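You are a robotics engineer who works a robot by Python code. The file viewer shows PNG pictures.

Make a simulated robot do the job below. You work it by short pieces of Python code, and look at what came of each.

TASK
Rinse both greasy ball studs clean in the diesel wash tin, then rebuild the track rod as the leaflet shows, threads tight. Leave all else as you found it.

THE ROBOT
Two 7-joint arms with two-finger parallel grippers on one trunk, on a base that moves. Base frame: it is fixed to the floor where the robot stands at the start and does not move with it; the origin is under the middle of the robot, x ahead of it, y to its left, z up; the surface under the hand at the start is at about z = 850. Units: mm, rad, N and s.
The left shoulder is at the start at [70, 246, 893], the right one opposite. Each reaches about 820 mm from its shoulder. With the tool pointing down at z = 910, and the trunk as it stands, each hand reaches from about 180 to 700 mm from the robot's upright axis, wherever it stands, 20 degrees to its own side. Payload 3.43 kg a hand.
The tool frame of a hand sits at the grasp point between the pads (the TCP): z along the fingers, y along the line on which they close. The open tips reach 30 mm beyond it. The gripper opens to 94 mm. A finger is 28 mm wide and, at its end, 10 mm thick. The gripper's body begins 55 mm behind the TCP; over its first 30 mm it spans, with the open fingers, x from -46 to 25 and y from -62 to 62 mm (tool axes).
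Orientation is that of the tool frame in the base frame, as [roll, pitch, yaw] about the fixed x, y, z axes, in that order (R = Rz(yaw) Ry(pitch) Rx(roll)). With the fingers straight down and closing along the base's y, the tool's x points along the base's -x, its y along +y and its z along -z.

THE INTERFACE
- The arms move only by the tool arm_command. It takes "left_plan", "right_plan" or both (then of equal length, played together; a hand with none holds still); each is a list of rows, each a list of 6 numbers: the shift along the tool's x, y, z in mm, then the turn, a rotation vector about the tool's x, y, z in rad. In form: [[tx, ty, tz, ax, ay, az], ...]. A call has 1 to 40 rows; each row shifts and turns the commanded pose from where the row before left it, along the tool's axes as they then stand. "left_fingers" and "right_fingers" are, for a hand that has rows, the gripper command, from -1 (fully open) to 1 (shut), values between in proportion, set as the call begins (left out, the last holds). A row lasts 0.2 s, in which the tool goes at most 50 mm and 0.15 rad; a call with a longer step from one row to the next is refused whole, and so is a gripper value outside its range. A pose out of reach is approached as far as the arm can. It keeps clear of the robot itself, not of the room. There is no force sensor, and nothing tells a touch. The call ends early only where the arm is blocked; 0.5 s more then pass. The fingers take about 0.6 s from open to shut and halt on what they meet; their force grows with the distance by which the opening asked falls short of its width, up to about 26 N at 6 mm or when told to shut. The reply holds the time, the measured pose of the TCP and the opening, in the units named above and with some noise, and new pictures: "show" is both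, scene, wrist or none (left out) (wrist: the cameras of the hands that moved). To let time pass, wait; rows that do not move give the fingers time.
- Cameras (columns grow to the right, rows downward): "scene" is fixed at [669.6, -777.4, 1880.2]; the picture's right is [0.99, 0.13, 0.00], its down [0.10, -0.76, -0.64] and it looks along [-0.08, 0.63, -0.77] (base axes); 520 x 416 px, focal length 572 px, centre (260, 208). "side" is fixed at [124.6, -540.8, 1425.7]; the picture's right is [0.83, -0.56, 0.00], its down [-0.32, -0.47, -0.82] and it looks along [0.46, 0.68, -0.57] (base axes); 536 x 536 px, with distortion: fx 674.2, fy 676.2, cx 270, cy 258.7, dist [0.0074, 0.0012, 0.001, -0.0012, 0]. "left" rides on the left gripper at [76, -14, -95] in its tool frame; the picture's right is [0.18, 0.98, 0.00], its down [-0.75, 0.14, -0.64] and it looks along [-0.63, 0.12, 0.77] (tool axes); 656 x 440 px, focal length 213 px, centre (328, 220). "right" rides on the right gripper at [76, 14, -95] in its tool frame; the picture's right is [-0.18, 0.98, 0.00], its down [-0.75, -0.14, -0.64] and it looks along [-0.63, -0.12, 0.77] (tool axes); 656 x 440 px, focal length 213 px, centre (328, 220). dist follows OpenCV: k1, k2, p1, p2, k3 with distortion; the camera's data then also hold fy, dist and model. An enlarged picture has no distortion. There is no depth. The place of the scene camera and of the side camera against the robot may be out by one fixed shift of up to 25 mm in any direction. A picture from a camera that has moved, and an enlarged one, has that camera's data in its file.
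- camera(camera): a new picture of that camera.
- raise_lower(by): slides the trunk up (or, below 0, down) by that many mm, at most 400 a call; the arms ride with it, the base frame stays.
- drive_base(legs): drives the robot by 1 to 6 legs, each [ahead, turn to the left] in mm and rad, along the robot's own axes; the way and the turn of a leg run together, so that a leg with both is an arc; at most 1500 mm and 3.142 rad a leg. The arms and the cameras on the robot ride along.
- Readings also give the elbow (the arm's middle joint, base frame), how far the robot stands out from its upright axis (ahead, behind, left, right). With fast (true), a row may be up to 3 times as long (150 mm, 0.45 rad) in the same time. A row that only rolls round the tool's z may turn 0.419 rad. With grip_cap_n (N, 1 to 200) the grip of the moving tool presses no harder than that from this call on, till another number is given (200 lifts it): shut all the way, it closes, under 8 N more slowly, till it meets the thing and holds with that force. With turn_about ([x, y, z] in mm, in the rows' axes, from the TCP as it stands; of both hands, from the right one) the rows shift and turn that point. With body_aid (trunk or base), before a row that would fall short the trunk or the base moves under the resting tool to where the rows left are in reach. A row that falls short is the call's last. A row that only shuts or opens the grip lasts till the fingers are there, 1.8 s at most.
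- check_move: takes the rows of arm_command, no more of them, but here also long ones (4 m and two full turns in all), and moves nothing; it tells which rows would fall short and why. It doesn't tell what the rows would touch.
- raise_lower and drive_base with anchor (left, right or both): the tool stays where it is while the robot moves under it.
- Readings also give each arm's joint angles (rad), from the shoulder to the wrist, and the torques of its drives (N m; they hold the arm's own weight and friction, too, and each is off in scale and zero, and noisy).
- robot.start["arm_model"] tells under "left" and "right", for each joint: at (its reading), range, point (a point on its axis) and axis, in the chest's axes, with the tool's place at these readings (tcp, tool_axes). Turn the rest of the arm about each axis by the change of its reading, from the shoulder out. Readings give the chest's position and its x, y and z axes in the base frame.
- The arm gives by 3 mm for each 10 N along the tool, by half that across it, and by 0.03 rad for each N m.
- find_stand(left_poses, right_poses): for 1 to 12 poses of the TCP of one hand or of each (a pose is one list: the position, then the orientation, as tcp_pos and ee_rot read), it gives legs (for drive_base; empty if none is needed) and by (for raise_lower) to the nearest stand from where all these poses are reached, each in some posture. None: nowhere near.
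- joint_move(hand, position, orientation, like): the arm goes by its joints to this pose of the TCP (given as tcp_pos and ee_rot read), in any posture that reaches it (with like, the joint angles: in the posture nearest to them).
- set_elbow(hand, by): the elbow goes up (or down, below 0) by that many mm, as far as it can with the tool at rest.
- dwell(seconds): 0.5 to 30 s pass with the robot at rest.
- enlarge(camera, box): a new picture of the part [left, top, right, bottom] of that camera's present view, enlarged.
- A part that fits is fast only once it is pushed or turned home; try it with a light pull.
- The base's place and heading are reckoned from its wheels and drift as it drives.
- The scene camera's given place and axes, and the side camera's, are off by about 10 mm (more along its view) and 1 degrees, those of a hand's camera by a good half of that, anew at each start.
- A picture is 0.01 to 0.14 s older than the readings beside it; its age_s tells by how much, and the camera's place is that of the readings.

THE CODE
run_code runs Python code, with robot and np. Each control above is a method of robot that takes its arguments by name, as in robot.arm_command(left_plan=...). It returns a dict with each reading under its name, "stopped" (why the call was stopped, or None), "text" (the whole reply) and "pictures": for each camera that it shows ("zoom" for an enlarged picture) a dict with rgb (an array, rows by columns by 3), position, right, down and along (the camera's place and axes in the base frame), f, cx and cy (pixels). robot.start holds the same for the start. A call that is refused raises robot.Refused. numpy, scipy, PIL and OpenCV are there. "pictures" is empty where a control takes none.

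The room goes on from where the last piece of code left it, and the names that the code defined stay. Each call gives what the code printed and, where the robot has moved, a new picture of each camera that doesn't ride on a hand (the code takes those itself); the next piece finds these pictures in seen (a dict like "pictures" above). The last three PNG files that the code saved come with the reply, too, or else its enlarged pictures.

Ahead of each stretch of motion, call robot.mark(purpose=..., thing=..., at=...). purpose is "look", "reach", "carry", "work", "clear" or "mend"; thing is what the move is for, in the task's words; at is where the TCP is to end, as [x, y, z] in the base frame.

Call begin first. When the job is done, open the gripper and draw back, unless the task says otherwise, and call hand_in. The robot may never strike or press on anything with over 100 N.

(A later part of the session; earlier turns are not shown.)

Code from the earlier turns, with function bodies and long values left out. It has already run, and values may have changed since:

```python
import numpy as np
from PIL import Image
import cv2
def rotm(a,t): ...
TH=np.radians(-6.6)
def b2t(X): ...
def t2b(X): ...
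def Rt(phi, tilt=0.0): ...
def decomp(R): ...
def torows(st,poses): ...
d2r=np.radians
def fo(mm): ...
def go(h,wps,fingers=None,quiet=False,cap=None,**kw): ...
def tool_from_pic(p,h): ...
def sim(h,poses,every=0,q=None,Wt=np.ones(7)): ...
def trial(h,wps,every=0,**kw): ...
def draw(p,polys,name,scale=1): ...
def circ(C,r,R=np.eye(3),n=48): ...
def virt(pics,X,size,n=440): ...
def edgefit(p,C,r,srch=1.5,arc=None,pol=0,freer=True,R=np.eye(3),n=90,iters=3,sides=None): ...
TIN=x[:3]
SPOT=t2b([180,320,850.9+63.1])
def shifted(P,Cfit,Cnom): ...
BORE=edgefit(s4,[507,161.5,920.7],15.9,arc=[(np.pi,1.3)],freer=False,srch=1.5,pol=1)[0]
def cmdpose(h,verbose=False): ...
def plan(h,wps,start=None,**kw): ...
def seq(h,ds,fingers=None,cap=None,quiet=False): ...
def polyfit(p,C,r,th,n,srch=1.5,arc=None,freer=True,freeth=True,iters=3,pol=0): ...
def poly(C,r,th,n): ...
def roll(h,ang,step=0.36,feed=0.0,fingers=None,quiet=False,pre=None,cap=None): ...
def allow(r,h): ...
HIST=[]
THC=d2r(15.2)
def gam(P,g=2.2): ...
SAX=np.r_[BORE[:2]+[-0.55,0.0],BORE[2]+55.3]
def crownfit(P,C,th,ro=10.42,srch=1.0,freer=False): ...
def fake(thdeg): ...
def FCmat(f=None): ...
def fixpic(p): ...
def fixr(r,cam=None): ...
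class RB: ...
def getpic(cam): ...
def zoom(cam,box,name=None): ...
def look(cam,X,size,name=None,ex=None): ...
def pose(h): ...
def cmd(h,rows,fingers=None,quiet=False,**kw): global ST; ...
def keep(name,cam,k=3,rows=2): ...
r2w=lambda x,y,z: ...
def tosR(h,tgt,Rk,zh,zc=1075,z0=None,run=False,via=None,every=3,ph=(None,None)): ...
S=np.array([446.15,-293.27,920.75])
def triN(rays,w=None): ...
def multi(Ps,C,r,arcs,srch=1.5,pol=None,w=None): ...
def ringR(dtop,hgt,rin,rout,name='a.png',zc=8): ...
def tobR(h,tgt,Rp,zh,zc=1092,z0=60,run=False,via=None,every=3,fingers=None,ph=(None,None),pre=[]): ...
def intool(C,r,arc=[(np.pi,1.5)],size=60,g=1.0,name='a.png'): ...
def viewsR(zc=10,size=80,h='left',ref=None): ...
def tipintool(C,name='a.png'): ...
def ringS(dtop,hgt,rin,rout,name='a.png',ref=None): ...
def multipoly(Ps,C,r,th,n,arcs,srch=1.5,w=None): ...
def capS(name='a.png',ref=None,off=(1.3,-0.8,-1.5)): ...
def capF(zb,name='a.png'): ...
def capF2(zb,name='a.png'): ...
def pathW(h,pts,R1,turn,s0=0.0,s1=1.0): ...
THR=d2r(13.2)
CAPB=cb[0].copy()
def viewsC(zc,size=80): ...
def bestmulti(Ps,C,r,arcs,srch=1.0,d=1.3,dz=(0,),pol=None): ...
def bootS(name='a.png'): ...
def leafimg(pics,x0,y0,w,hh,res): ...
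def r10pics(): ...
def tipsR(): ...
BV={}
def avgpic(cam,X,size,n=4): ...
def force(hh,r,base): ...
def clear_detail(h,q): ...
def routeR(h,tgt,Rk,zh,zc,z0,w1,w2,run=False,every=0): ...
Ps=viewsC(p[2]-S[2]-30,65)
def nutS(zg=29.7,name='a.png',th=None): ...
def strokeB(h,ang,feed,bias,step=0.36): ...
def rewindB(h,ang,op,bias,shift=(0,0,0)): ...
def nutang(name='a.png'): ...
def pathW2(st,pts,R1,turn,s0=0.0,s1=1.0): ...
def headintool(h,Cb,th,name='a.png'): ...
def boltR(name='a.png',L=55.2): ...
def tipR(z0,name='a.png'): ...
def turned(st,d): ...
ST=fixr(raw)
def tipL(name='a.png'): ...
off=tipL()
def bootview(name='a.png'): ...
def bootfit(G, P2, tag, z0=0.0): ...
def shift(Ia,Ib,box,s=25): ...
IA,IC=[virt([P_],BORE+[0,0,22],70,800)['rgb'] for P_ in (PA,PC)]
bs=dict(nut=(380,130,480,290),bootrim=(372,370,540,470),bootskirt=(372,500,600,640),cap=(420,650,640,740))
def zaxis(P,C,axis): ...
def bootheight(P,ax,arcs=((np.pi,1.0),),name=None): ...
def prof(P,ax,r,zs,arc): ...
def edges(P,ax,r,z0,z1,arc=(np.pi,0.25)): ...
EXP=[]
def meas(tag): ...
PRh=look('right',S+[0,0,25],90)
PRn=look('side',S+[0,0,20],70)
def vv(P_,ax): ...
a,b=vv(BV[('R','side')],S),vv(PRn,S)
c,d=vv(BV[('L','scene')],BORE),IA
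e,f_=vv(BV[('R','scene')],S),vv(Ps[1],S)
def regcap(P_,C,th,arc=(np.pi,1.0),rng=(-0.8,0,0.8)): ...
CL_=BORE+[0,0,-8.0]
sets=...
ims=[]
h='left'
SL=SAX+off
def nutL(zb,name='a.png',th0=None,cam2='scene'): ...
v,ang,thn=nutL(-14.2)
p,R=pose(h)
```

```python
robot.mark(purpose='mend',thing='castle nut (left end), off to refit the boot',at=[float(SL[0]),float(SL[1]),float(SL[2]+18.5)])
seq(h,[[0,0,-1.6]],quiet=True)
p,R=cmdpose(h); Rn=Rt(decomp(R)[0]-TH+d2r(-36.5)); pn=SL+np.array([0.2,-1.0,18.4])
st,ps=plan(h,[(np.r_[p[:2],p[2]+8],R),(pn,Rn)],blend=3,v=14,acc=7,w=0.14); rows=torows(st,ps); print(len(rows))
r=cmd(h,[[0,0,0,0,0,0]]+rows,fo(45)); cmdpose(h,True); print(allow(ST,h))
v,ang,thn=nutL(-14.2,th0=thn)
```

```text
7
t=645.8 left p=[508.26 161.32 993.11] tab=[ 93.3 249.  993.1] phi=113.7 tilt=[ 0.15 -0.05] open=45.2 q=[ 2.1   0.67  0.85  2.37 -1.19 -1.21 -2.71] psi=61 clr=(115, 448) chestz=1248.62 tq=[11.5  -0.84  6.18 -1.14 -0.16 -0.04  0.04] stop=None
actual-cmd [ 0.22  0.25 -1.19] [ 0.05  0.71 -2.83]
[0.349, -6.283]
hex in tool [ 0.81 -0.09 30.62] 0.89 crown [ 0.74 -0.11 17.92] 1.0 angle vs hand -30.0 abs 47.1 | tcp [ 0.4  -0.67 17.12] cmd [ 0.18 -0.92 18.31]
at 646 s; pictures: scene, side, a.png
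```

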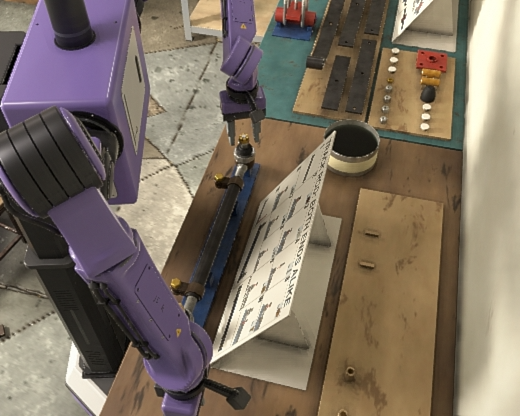

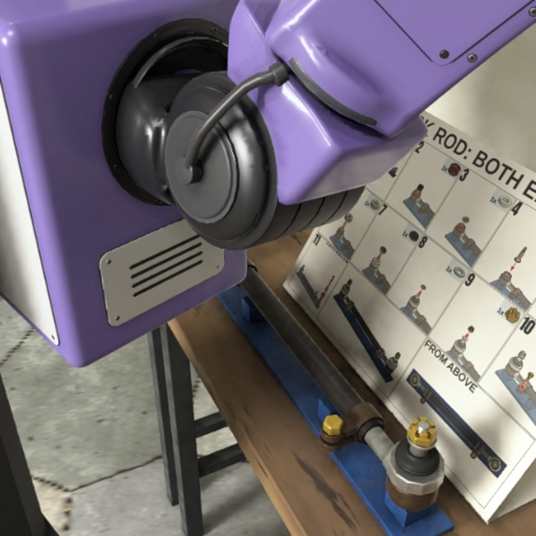

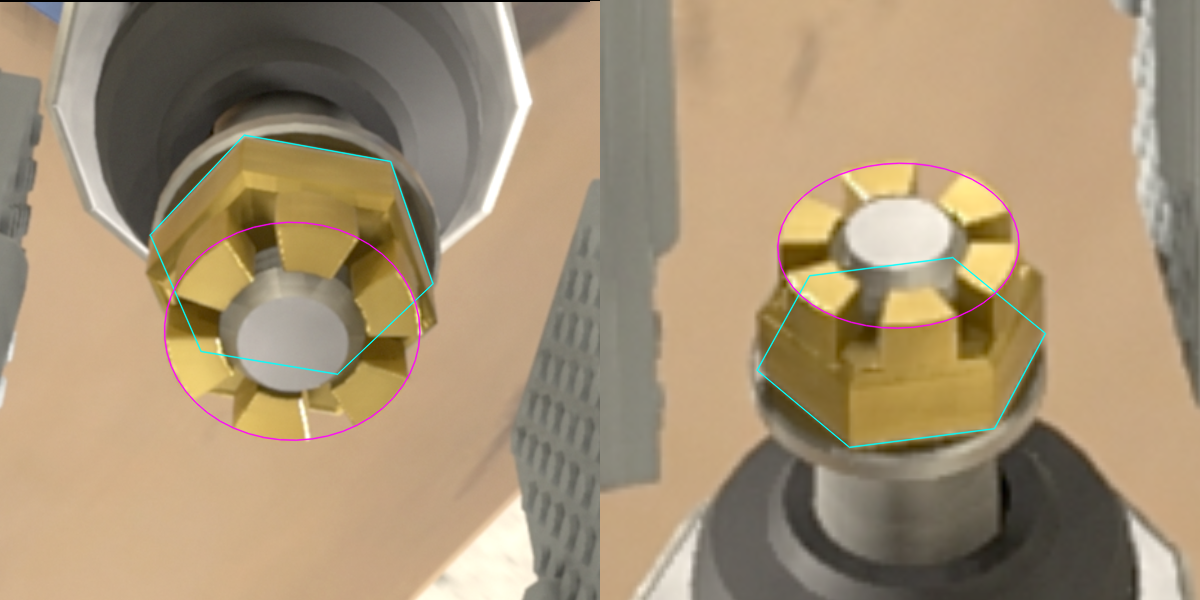

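```python
r=roll(h,-d2r(45),step=0.2,fingers=1,pre=[[0,0,0,0,0,0]]); cmdpose(h,True)
v,ang,thn2=nutL(-14.0)
```

```text
t=647.7 left p=[507.76 161.13 993.41] tab=[ 92.8 248.7 993.4] phi=159.0 tilt=[-0.03  0.12] open=21.3 q=[ 2.2   0.59  0.76  2.37 -1.16 -1.09 -1.96] psi=55 clr=(97, 412) chestz=1249.32 tq=[12.27 -1.18  5.89 -2.7  -0.5  -0.16  0.07] stop=None
actual-cmd [-0.37 -0.   -0.68] [-0.27 -0.39  4.49]
hex in tool [ 0.92 -0.23 30.87] 0.84 crown [ 0.78 -0.32 18.17] 0.7 angle vs hand 28.9 abs 31.4 | tcp [-0.25 -0.87 17.57] cmd [ 0.12 -0.87 18.25]
at 648 s; pictures: scene, side, a.png
```

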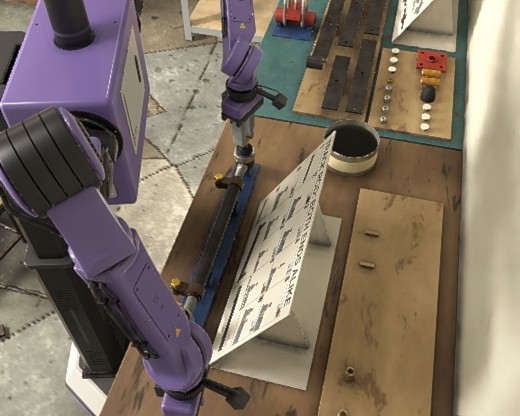

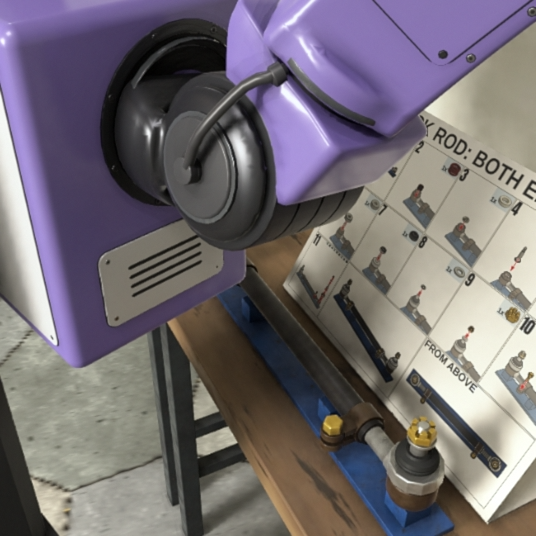

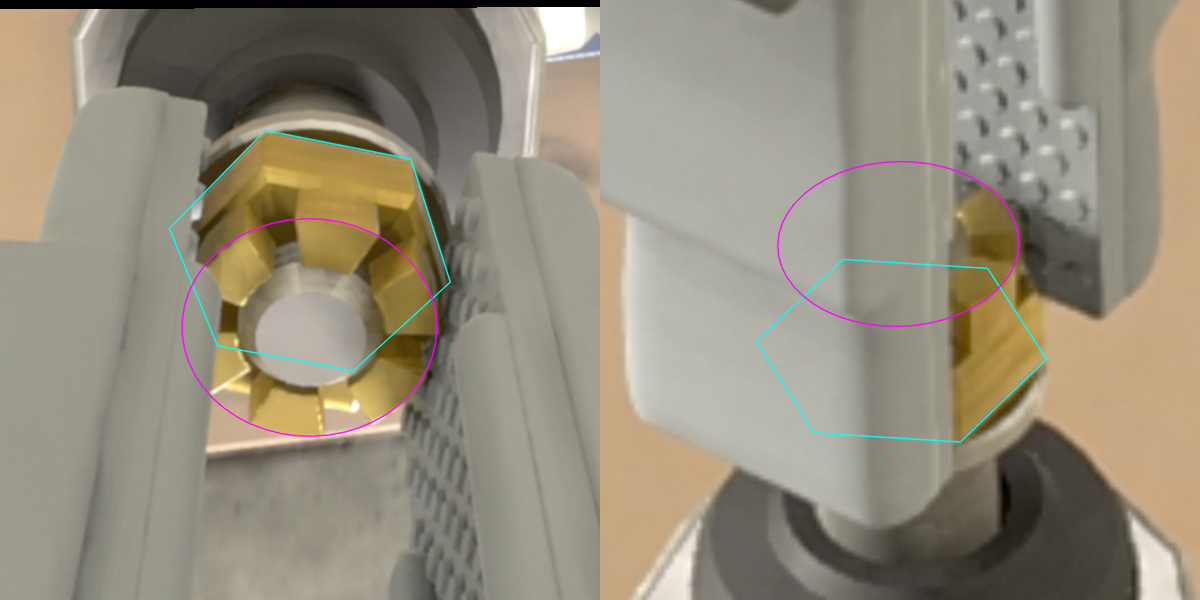

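```python
def back(ang=300,op=35): return roll(h,d2r(ang),step=0.41,fingers=fo(op),pre=[[0,0,0,0,0,0]])
def unstroke(ang=300,feed=1.45): return roll(h,-d2r(ang),step=0.36,feed=-feed,fingers=1,pre=[[0,0,0,0,0,0]])
r=roll(h,-d2r(255),step=0.36,feed=-1.5); assert not r['stopped']; print(allow(ST,h)); nutL(-12.75,'b.png')
r=back(); assert not r['stopped']
v,ang,_=nutL(-12.75,'c.png'); assert abs(abs(ang)-30)<6 and np.hypot(v[0]-0.4,v[1]+0.3)<2
r=unstroke(); cmdpose(h,True); v,ang,_=nutL(-11.3)
```

```text
t=651.3 left p=[508.96 161.12 994.41] tab=[ 94.  248.8 994.4] phi=53.9 tilt=[-0.15 -0.05] open=21.3 q=[ 2.7  -0.16  0.41  2.37 -0.03 -0.35  1.31] psi=2 clr=(96, 450) chestz=1249.22 tq=[ 8.8   2.61  0.11 -3.29  0.04 -0.25  0.06] stop=None
[5.585, -1.047]
hex in tool [ 0.82 -0.2  31.01] 1.0 crown [ 0.76 -0.13 18.31] 0.83 angle vs hand 29.0 abs 46.4 | tcp [ 0.51 -0.54 18.96] cmd [ 0.14 -0.82 19.66]
t=655.1 left p=[508.76 160.82 994.61] tab=[ 93.9 248.5 994.6] phi=113.6 tilt=[ 0.15 -0.05] open=35.5 q=[ 2.11  0.68  0.85  2.37 -1.18 -1.22 -2.71] psi=62 clr=(116, 448) chestz=1247.82 tq=[10.37 -0.72  6.4  -1.19 -0.14 -0.05 -0.04] stop=None
hex in tool [ 0.66 -0.21 30.59] 1.0 crown [ 0.66 -0.21 17.89] 1.0 angle vs hand 29.4 abs 46.4 | tcp [-0.16 -1.06 18.54] cmd [ 0.16 -0.79 19.6 ]
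t=659.6 left p=[508.05 159.43 997.01] tab=[ 93.3 247.1 997. ] phi=54.2 tilt=[-0.15  0.12] open=21.2 q=[ 2.7  -0.14  0.41  2.37 -0.07 -0.36  1.35] psi=3 clr=(97, 450) chestz=1248.72 tq=[ 9.29  2.79  0.42 -3.92  0.01  0.16  0.07] stop=None
actual-cmd [ 0.05 -0.24 -0.23] [-2.5  -0.82  6.47]
hex in tool [ 0.38 -0.14 31.42] 0.97 crown [ 0.29 -0.08 18.72] 0.83 angle vs hand 29.3 abs 46.9 | tcp [ 0.18 -1.08 20.82] cmd [ 0.13 -0.84 21.05]
at 660 s; pictures: scene, side, b.png, c.png, a.png
```

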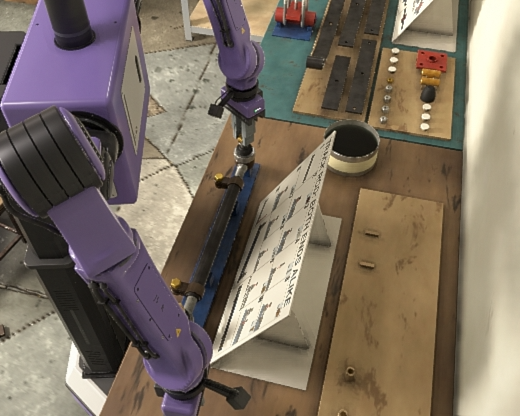

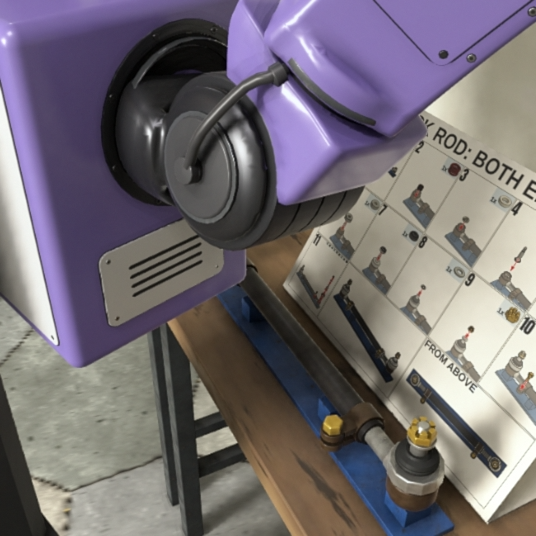

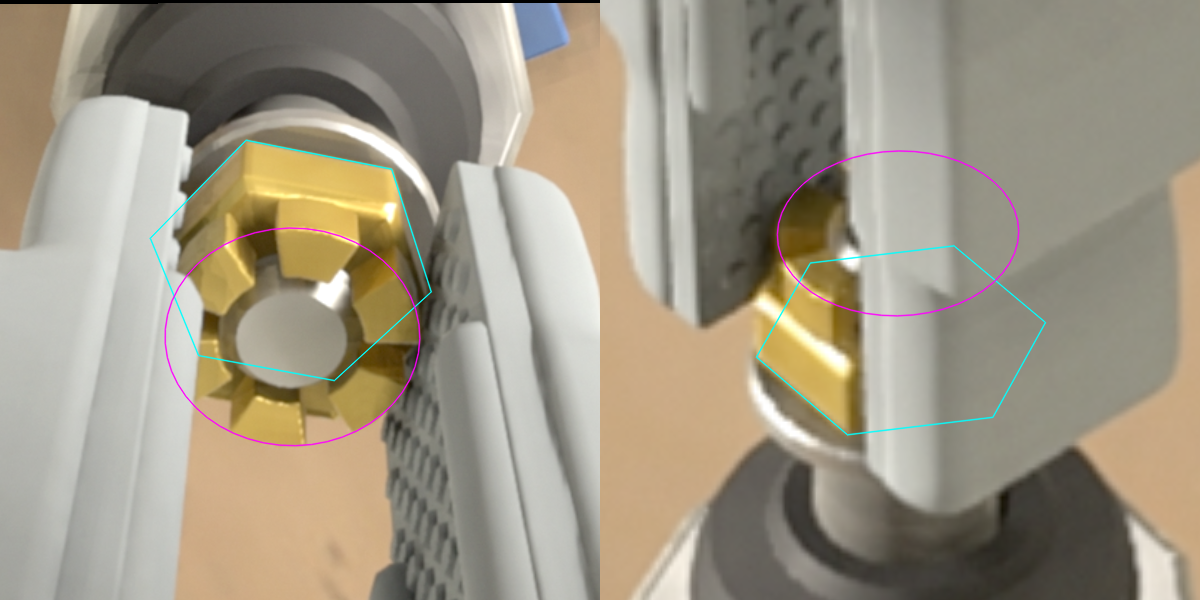

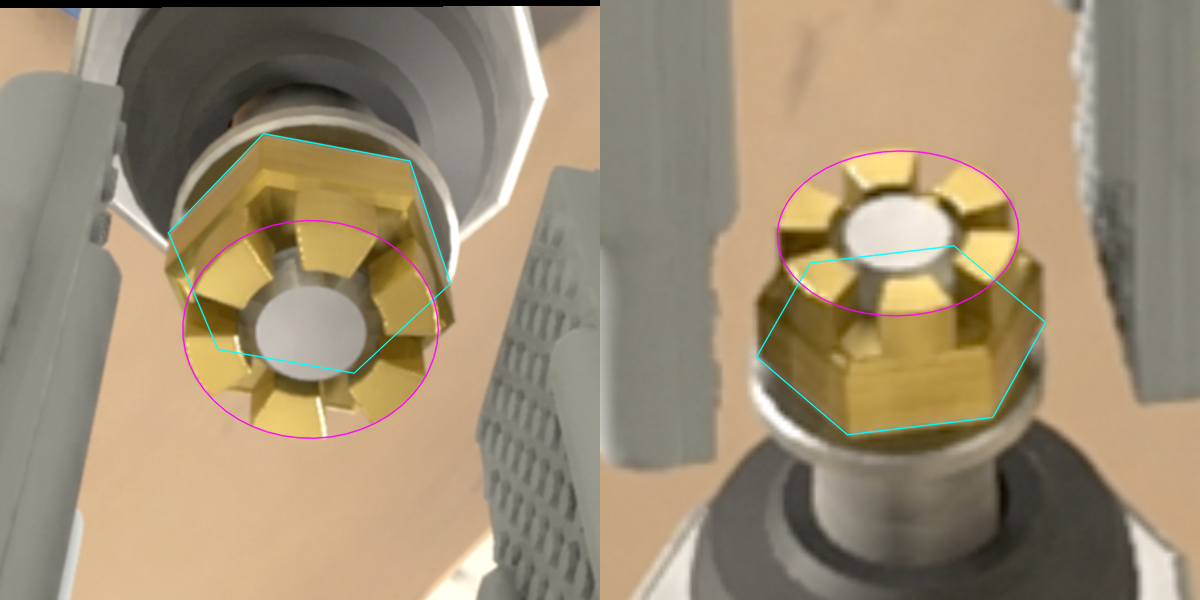

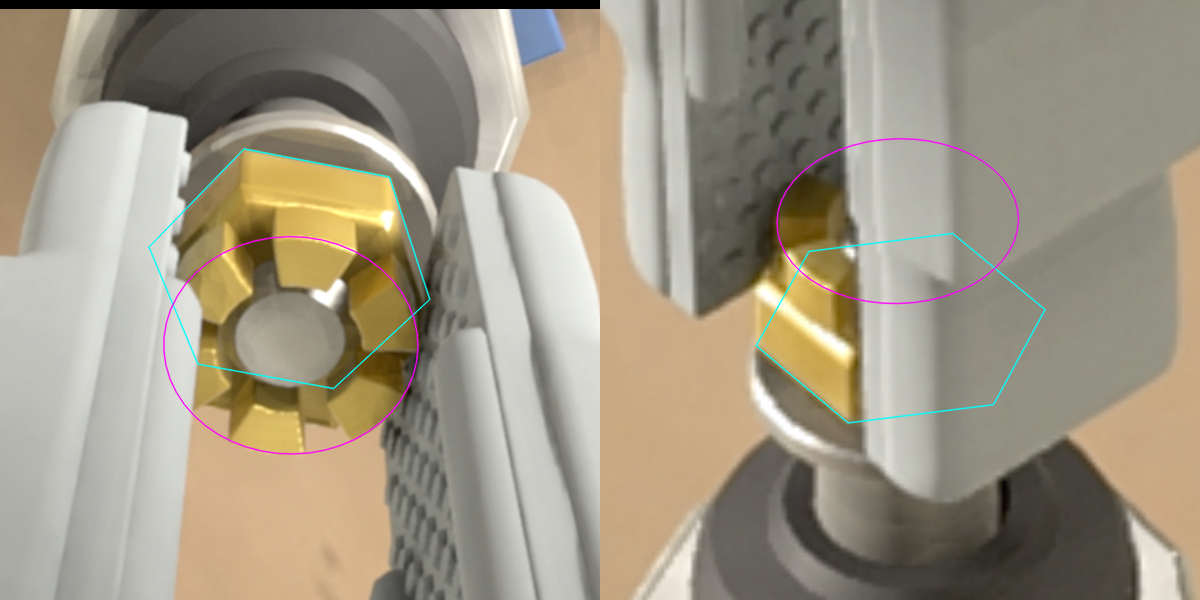

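```python
for k,zb in ((3,-9.85),(4,-8.4)):
    r=back(); assert not r['stopped']
    v,ang,_=nutL(zb-1.45,'c.png'); assert abs(abs(ang)-30)<6 and np.hypot(v[0]-0.4,v[1]+0.3)<2
    r=unstroke(); assert not r['stopped']
cmdpose(h,True); v,ang,_=nutL(-8.4)
P=look('scene',t2b([190,300,850]),330)
sq=lambda c,r_:circ(t2b([c[0],c[1],850]),r_)
draw(P,[(sq((195,235),13),(0,255,0)),(sq((190,310),13),(0,255,255)),(circ(TIN,55),(255,0,255))],'b.png');
```

```text
t=663.3 left p=[507.84 159.33 996.71] tab=[ 93.1 246.9 996.7] phi=113.7 tilt=[ 0.21 -0.05] open=35.5 q=[ 2.1   0.68  0.87  2.37 -1.17 -1.23 -2.7 ] psi=62 clr=(116, 447) chestz=1248.22 tq=[11.56 -1.44  6.3  -1.68 -0.05 -0.18  0.02] stop=None
hex in tool [ 0.54 -0.31 30.7 ] 1.0 crown [ 0.45 -0.27 18.  ] 1.0 angle vs hand 29.9 abs 46.9 | tcp [-0.11 -1.59 20.1 ] cmd [ 0.1  -0.9  21.03]
t=667.8 left p=[508.56 161.02 997.41] tab=[ 93.6 248.7 997.4] phi=54.1 tilt=[-0.04  0.06] open=21.2 q=[ 2.7  -0.14  0.41  2.37 -0.07 -0.37  1.36] psi=3 clr=(97, 451) chestz=1248.42 tq=[ 9.69  2.82  0.21 -3.92  0.    0.13  0.06] stop=None
t=671.6 left p=[509.25 160.12 997.51] tab=[ 94.4 247.9 997.5] phi=113.5 tilt=[ 0.15 -0.05] open=35.2 q=[ 2.08  0.69  0.89  2.37 -1.18 -1.25 -2.7 ] psi=63 clr=(116, 447) chestz=1248.12 tq=[10.71 -1.5   6.28 -1.49 -0.19  0.    0.04] stop=None
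hex in tool [ 0.62  0.05 30.13] 1.0 crown [ 0.75  0.   17.43] 1.0 angle vs hand -29.7 abs 47.2 | tcp [ 1.08 -1.28 20.98] cmd [ 0.14 -0.87 22.38]
t=676.2 left p=[508.26 160.63 999.31] tab=[ 93.4 248.3 999.3] phi=53.8 tilt=[-0.04  0.  ] open=21.4 q=[ 2.71 -0.12  0.42  2.37 -0.12 -0.38  1.4 ] psi=4 clr=(97, 451) chestz=1248.62 tq=[10.8   2.74 -0.33 -4.09 -0.19 -0.39  0.11] stop=None
actual-cmd [-0.27 -0.24 -0.78] [-0.39 -1.68  1.32]
hex in tool [ 0.14 -0.19 30.73] 0.95 crown [ 0.08 -0.06 18.03] 0.9 angle vs hand -29.8 abs 47.6 | tcp [-0.15 -1.1  23.03] cmd [ 0.12 -0.86 23.81]
at 676 s; pictures: scene, side, c.png, a.png, b.png
```

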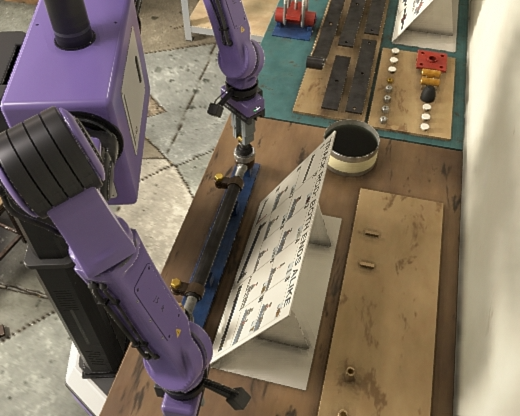

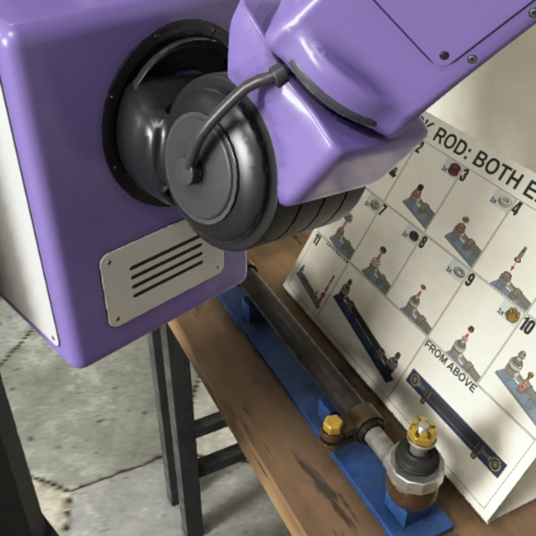

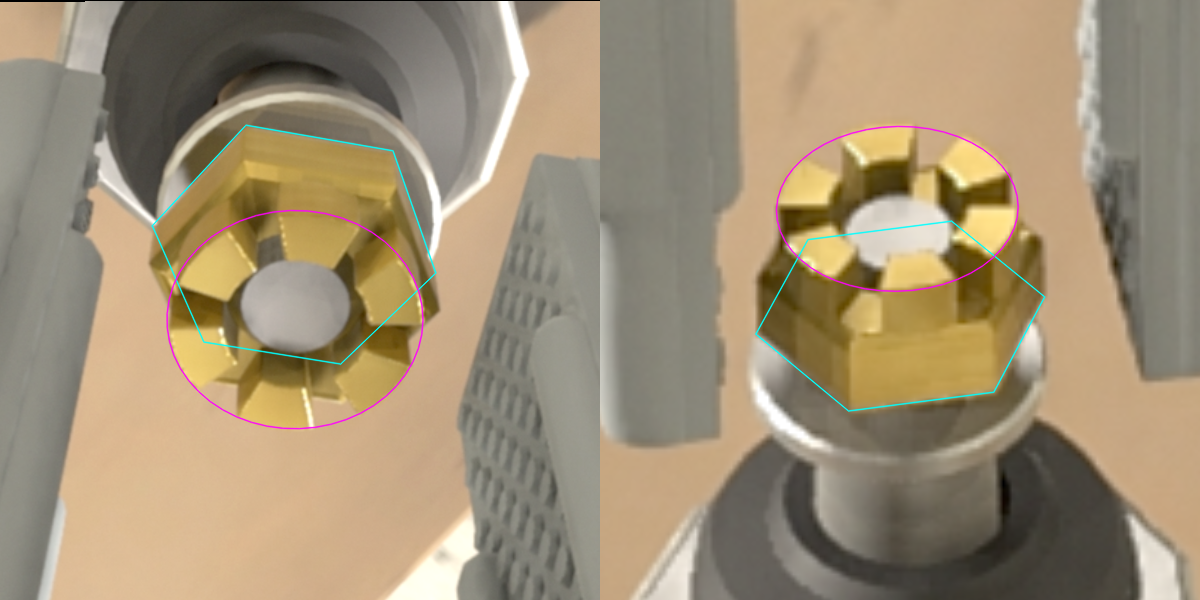

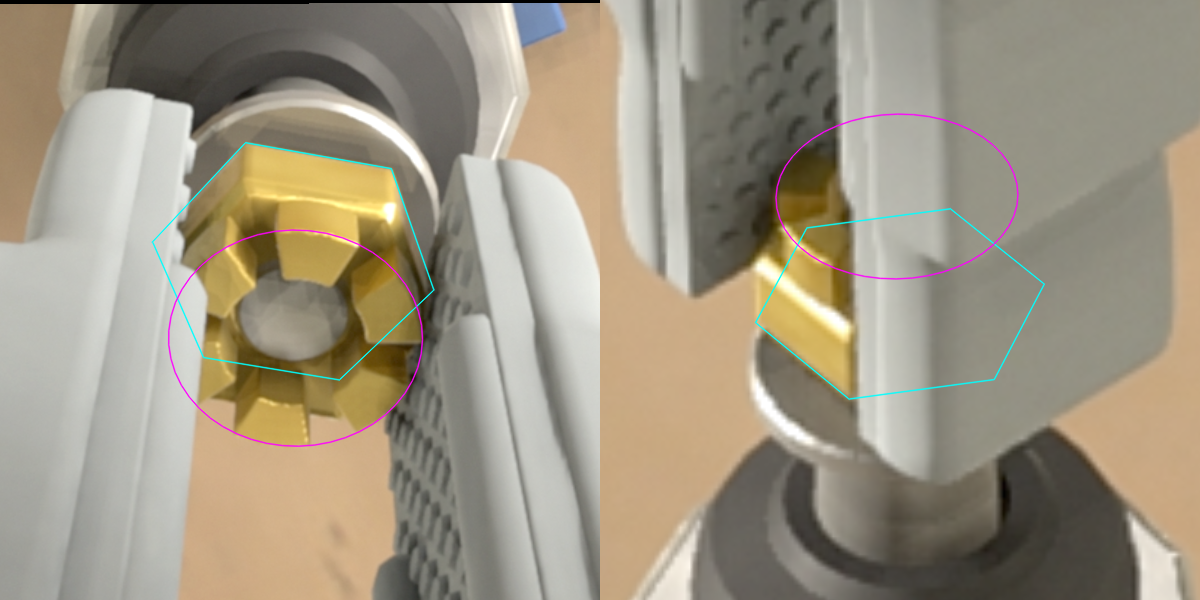

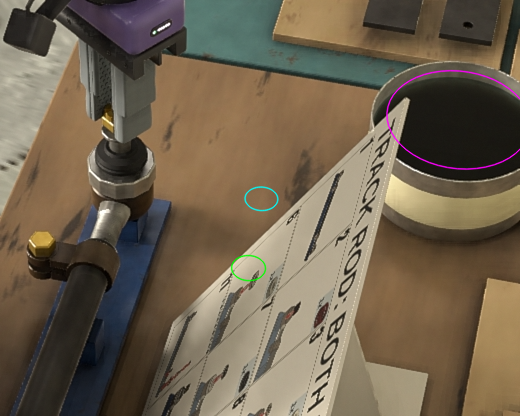

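```python
r=back(); assert not r['stopped']
v,ang,_=nutL(-8.4,'c.png'); assert abs(abs(ang)-30)<6 and np.hypot(v[0]-0.4,v[1]+0.3)<2
r=unstroke(310,2.0); assert not r['stopped']; base=np.array(ST[h+'_joint torques']); z0=pose(h)[0][2]
seq(h,[[0,0,1.2],[0,0,1.3]]); print(force(h,ST,base),'rise',pose(h)[0][2]-z0); cmdpose(h,True)
v,ang,_=nutL(-4.2)
```

```text
t=680.0 left p=[508.76 161.12 999.71] tab=[ 93.8 248.8 999.7] phi=113.4 tilt=[ 0.21 -0.11] open=35.0 q=[ 2.07  0.71  0.9   2.37 -1.17 -1.27 -2.7 ] psi=64 clr=(118, 447) chestz=1249.12 tq=[10.86 -0.77  6.51 -1.59 -0.04 -0.06  0.03] stop=None
hex in tool [ 0.67  0.08 31.23] 1.0 crown [ 0.56  0.11 18.53] 1.0 angle vs hand -29.2 abs 47.6 | tcp [ 0.55 -0.52 23.53] cmd [ 0.13 -0.83 23.81]
t=684.7 left p=[ 509.36  161.62 1001.01] tab=[  94.4  249.4 1001. ] phi=63.9 tilt=[ 0.09 -0.17] open=21.4 q=[ 2.72 -0.15  0.41  2.37 -0.03 -0.38  1.5 ] psi=2 clr=(100, 448) chestz=1248.82 tq=[ 9.89  2.71  0.67 -3.37 -0.04 -0.06  0.07] stop=None
t=685.3 left p=[ 508.36  160.62 1003.61] tab=[  93.5  248.3 1003.6] phi=63.7 tilt=[ 0.03 -0.11] open=21.4 q=[ 2.73 -0.14  0.41  2.37 -0.03 -0.39  1.5 ] psi=2 clr=(102, 448) chestz=1248.72 tq=[ 9.21  3.24  0.46 -4.12 -0.02 -0.2   0.08] stop=None
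(array([0.1, 0.2, 1.5]), array([0.7, 0.7, 1.8]), 2.9) rise 2.4338065119633256
actual-cmd [-0.24  0.   -0.73] [ 1.32 -0.89 -0.25]
hex in tool [ 0.76 -0.18 31.01] 0.95 crown [ 0.74 -0.11 18.31] 0.87 angle vs hand -29.6 abs 57.7 | tcp [-0.08 -0.77 27.51] cmd [ 0.16 -0.78 28.25]
at 685 s; pictures: scene, side, c.png, a.png
```

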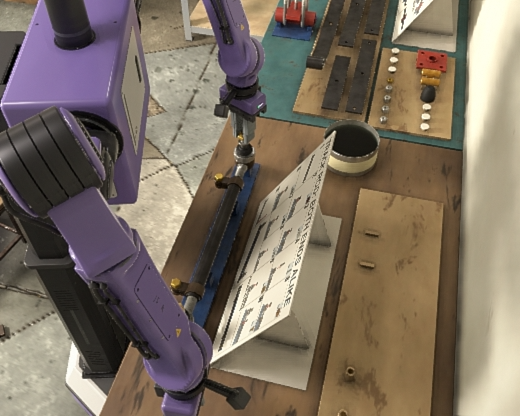

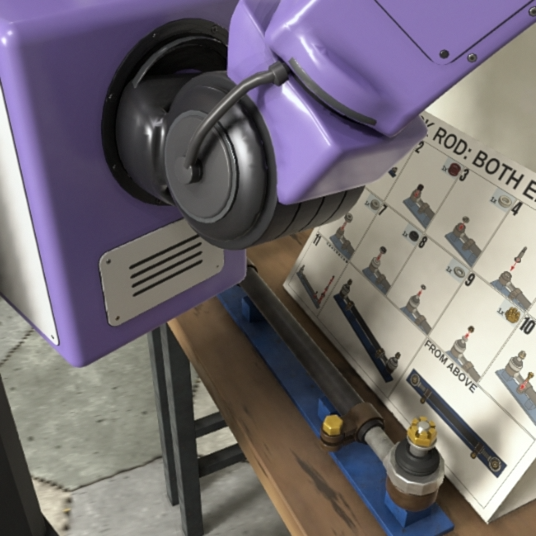

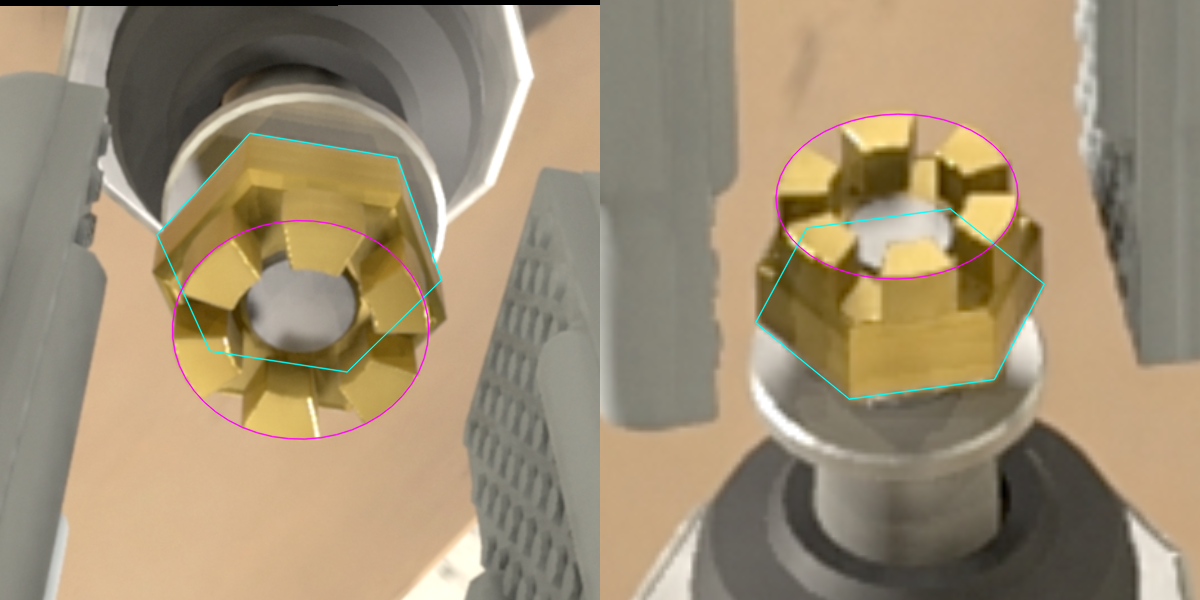

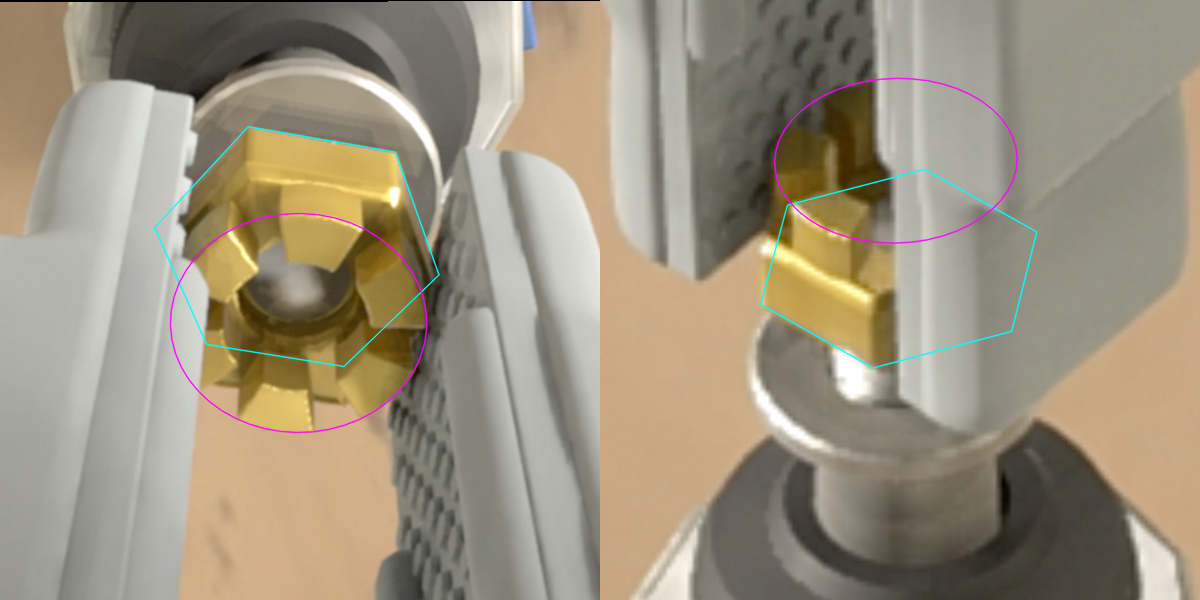

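```python
p,R=cmdpose(h); Rs=Rt(d2r(12)); NS=t2b([150,372,850]); WSP=t2b([200,380,850])
wps=[(p+[0,0,24],R),(np.r_[NS[:2]*0.85+p[:2]*0.15,1005],Rs),(np.r_[NS[:2],950],Rs),(np.r_[NS[:2],886],Rs)]
trial(h,wps,2,blend=8,vend=8,acc=10)
r=go(h,wps,blend=8,vend=8,acc=10); base=np.array(ST[h+'_joint torques']); cmdpose(h,True)
seq(h,[[0,0,-2.3],[0,0,-1.5]]); print(force(h,ST,base)); cmdpose(h,True); print(pose(h)[0])
P=look(h,NS+[0,0,8],70); P2=look('scene',NS+[0,0,8],70)
Image.fromarray(np.hstack([virt([gam(P,1.3)],NS+[0,0,8],60,600)['rgb'],virt([gam(P2,1.3)],NS+[0,0,8],60,600)['rgb']])).save('a.png')
```

```text
sim 0 [  94.  248. 1011.] psi 3 [ 2.76 -0.13  0.42  2.38 -0.02 -0.42  1.51] (104, 448) err 0.0
  sim 2 [  99.  259. 1026.] psi 4 [ 2.79 -0.07  0.4   2.37 -0.07 -0.49  1.44] (113, 444) err 0.0
  sim 4 [ 111.  287. 1020.] psi 8 [ 2.72  0.01  0.32  2.33 -0.21 -0.5   1.24] (121, 437) err 0.0
  sim 6 [ 125.  316. 1013.] psi 12 [ 2.66  0.11  0.26  2.28 -0.36 -0.53  1.03] (135, 426) err 0.0
  sim 8 [ 138.  345. 1007.] psi 17 [ 2.6   0.22  0.22  2.22 -0.49 -0.59  0.82] (154, 413) err 0.0
  sim 10 [149. 371. 951.] psi 16 [ 2.41  0.22  0.16  2.11 -0.61 -0.47  0.72] (167, 402) err 0.0
  sim 12 [150. 372. 904.] psi 13 [ 2.25  0.16  0.14  2.04 -0.67 -0.35  0.73] (162, 401) err 0.0
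  sim 14 [150. 372. 886.] psi 12 [ 2.2   0.14  0.13  2.01 -0.69 -0.31  0.73] (161, 401) err 0.0
  worst clear [104, 401] limit margin 0.13
  15 rows; every row is in reach
t=688.8 left p=[580.   277.04 884.8 ] tab=[151.3 372.2 884.8] phi=12.1 tilt=[0.03 0.11] open=21.4 q=[ 2.19  0.13  0.12  2.   -0.67 -0.3   0.71] psi=11 clr=(161, 400) chestz=1248.62 tq=[13.53 -1.33  2.   -2.87 -0.02 -0.15  0.  ] stop=None
actual-cmd [ 1.02  0.2  -1.56] [0.47 1.24 1.01]
t=689.6 left p=[579.59 276.04 881.7 ] tab=[151.  371.1 881.7] phi=12.1 tilt=[0.03 0.11] open=21.4 q=[ 2.18  0.13  0.12  2.   -0.67 -0.3   0.71] psi=11 clr=(160, 401) chestz=1248.62 tq=[13.72 -0.91  1.41 -2.37 -0.14 -0.06 -0.01] stop=None
(array([ 0.1,  0.7, -1.3]), array([0.7, 0.6, 1.7]), 2.7)
actual-cmd [ 0.25 -0.42 -0.66] [0.89 1.6  0.76]
[579.04 276.58 881.47]
at 690 s; pictures: scene, side, a.png
```

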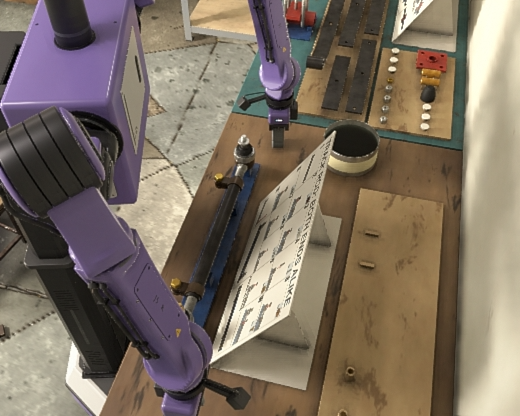

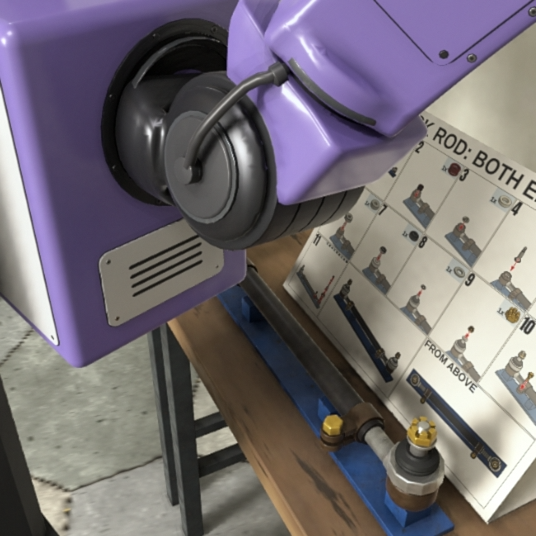

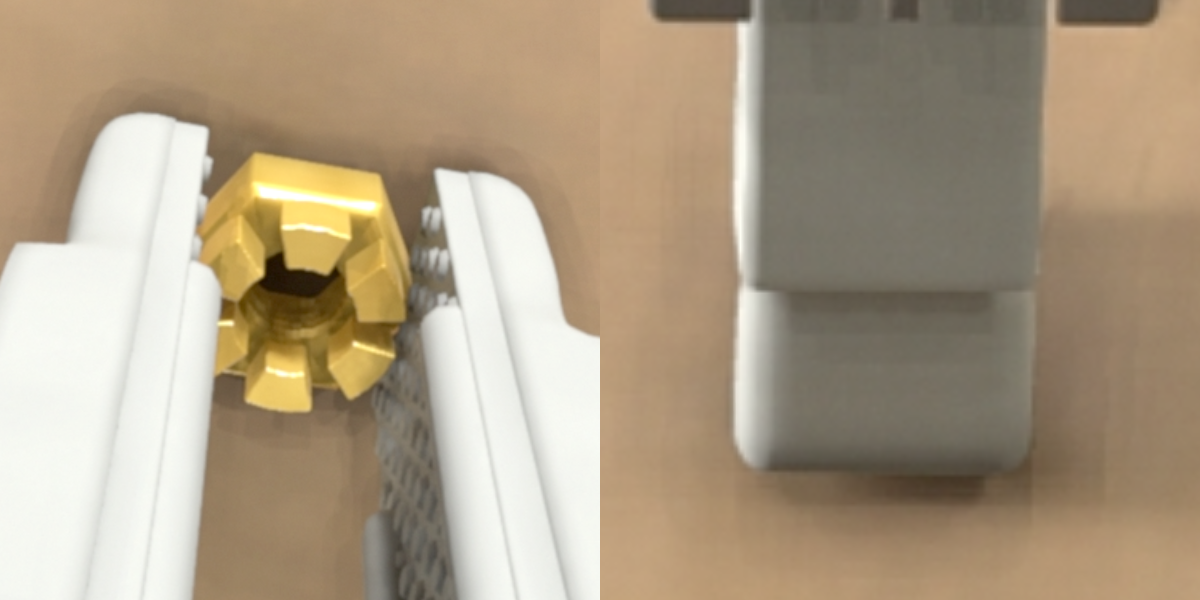

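```python
Praw0=P
r=cmd(h,[[0,0,0,0,0,0]],fo(38)); P=look(h,NS+[0,0,8],70); pN,RN=pose(h); pNc=cmdpose(h)[0]
Pa=dict(P); Pa.update({k:Praw0[k] for k in ('position','right','down','along')}) if np.allclose(P['cx'],Praw0['cx'],atol=0.01) else None
a,b=virt([Praw0],NS+[0,0,8],60,600)['rgb'],virt([P],NS+[0,0,8],60,600)['rgb']
print('nut',shift(a,b,(240,150,380,400)),'table',shift(a,b,(60,30,540,90)),pN,pNc)
Image.fromarray(np.hstack([a,b])).save('b.png')
robot.mark(purpose='mend',thing='washer (left end), off to refit the boot',at=[float(SL[0]),float(SL[1]),float(SL[2]+13)])
p,R=cmdpose(h); AXL=SL+np.array([0.1,-0.85,0]); Rw=Rt(d2r(40))
wps=[(np.r_[p[:2],960],R),(np.r_[AXL[:2]*0.3+p[:2]*0.7,1022],Rw),(np.r_[AXL[:2],1024],Rw),(AXL+[0,0,14.2],Rw)]
trial(h,wps,2,blend=6,vend=6,acc=10); st,ps=plan(h,wps,blend=6,vend=6,acc=10); print([np.round(x[0]-AXL).tolist() for x in ps[-8:]])
```

```text
t=690.1 left p=[579.9  276.84 881.2 ] tab=[151.2 371.9 881.2] phi=12.1 tilt=[0.03 0.11] open=38.0 q=[ 2.18  0.13  0.12  2.   -0.68 -0.29  0.72] psi=11 clr=(160, 400) chestz=1248.62 tq=[13.7  -1.3   1.49 -2.63 -0.08 -0.13  0.03] stop=None
nut (np.float64(0.0), np.float64(4.9), 0.98) table (np.float64(-24.6), np.float64(-12.3), 0.18) [579.7  276.94 880.69] [578.81 277.   882.09]
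  sim 0 [150. 372. 889.] psi 12 [ 2.21  0.14  0.13  2.01 -0.67 -0.31  0.71] (161, 401) err 0.0
  sim 2 [150. 372. 930.] psi 14 [ 2.34  0.19  0.15  2.08 -0.63 -0.41  0.71] (165, 401) err 0.0
  sim 4 [145. 360. 980.] psi 15 [ 2.51  0.19  0.17  2.16 -0.5  -0.51  0.83] (162, 406) err 0.0
  sim 6 [ 136.  341. 1012.] psi 12 [ 2.64  0.14  0.2   2.23 -0.33 -0.55  1.03] (153, 415) err 0.0
  sim 8 [ 113.  290. 1023.] psi 9 [ 2.73  0.04  0.32  2.33 -0.24 -0.52  1.18] (123, 437) err 0.0
  sim 10 [  94.  249. 1019.] psi 7 [ 2.75 -0.05  0.44  2.38 -0.19 -0.47  1.26] (107, 456) err 0.0
  sim 12 [ 94. 248. 994.] psi 6 [ 2.68 -0.11  0.42  2.37 -0.22 -0.37  1.25] (96, 457) err 0.0
  sim 13 [ 94. 248. 990.] psi 6 [ 2.66 -0.11  0.42  2.36 -0.23 -0.36  1.25] (95, 457) err 0.0
  worst clear [95, 401] limit margin 0.13
  14 rows; every row is in reach
[[53.0, 87.0, 36.0], [41.0, 67.0, 46.0], [24.0, 40.0, 47.0], [10.0, 17.0, 48.0], [0.0, 1.0, 43.0], [0.0, 0.0, 28.0], [0.0, -0.0, 18.0], [0.0, 0.0, 14.0]]
at 690 s; pictures: scene, side, b.png
```

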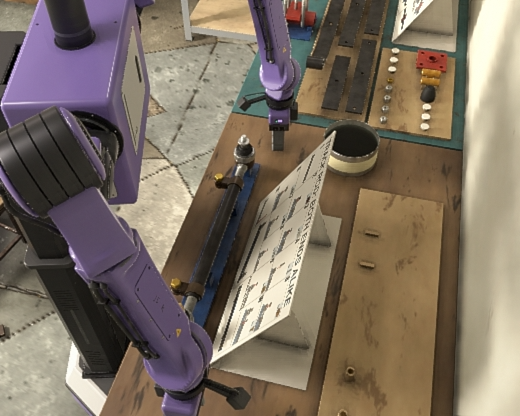

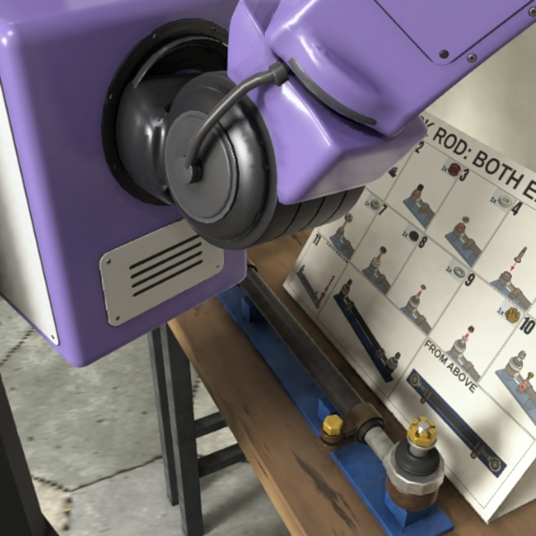

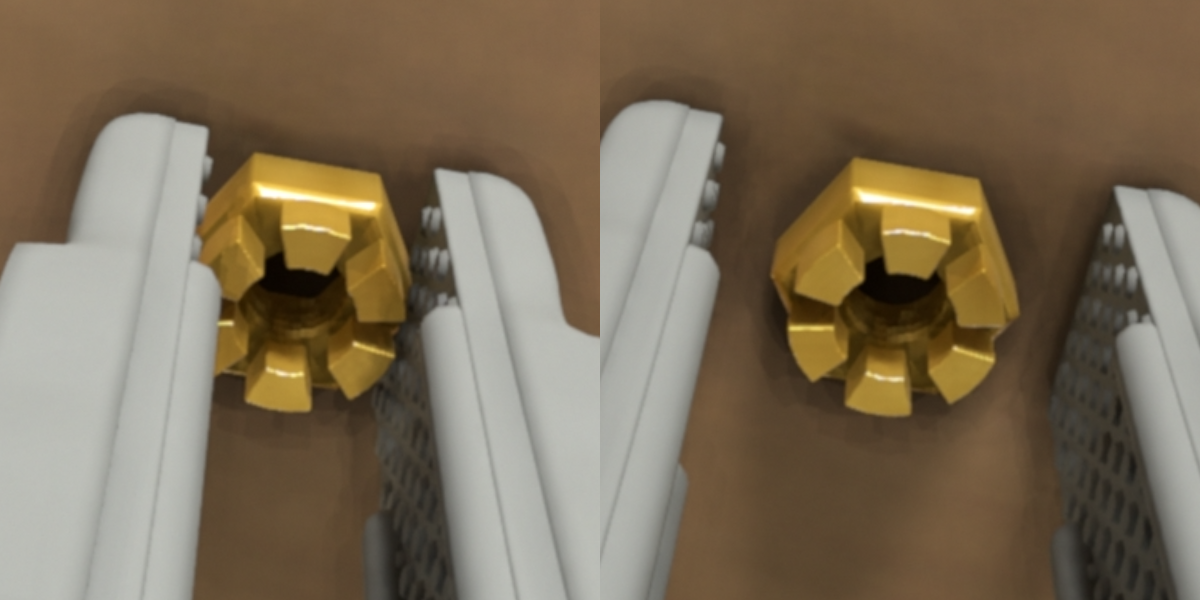

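```python
r=go(h,wps,blend=6,vend=6,acc=10); cmdpose(h,True)
def washL(zt,name='a.png'):
    p,R=pose(h); P=look(h,SL+[0,0,zt+3],60); G=gam(P,1.1); pp,Rr=tool_from_pic(P['raw'],h); dz=pp[2]-(p[2]-0.7)
    c=[edgefit(G,np.r_[pp[:2],SL[2]+dz]+[dx,dy,0],4.55,srch=0.6,freer=False) for dx in np.arange(-2.25,2.3,0.75) for dy in np.arange(-2.25,2.3,0.75)]; t=max(c,key=lambda a:a[2])
    print('stud tip in tool',np.round((t[0]-pp)@Rr,2),round(t[2],2),'tcp',np.round(p-SL,2),'cmd',np.round(cmdpose(h)[0]-SL,2))
    P2=gam(look('scene',SAX+[0,0,zt],60),1.2)
    Image.fromarray(np.hstack([draw(virt([G],SL+[0,0,zt+3],58,640),[(circ(t[0],4.55),(0,255,0))],'tmp.jpg'),virt([P2],SAX+[0,0,zt],58,640)['rgb']])).save(name); return (t[0]-pp)@Rr
v=washL(-15)
```

```text
t=693.4 left p=[506.76 160.64 989.51] tab=[ 91.9 248.1 989.5] phi=40.0 tilt=[0.14 0.  ] open=38.0 q=[ 2.66 -0.1   0.42  2.37 -0.27 -0.36  1.28] psi=6 clr=(96, 459) chestz=1248.62 tq=[ 9.96  2.38  0.97 -3.13 -0.12 -0.03  0.03] stop=None
actual-cmd [-1.78  0.1  -0.32] [0.44 1.17 1.25]
stud tip in tool [-0.98 -0.97 13.16] 0.98 tcp [-1.74 -0.74 13.86] cmd [ 0.04 -0.84 14.18]
at 693 s; pictures: scene, side, a.png
```

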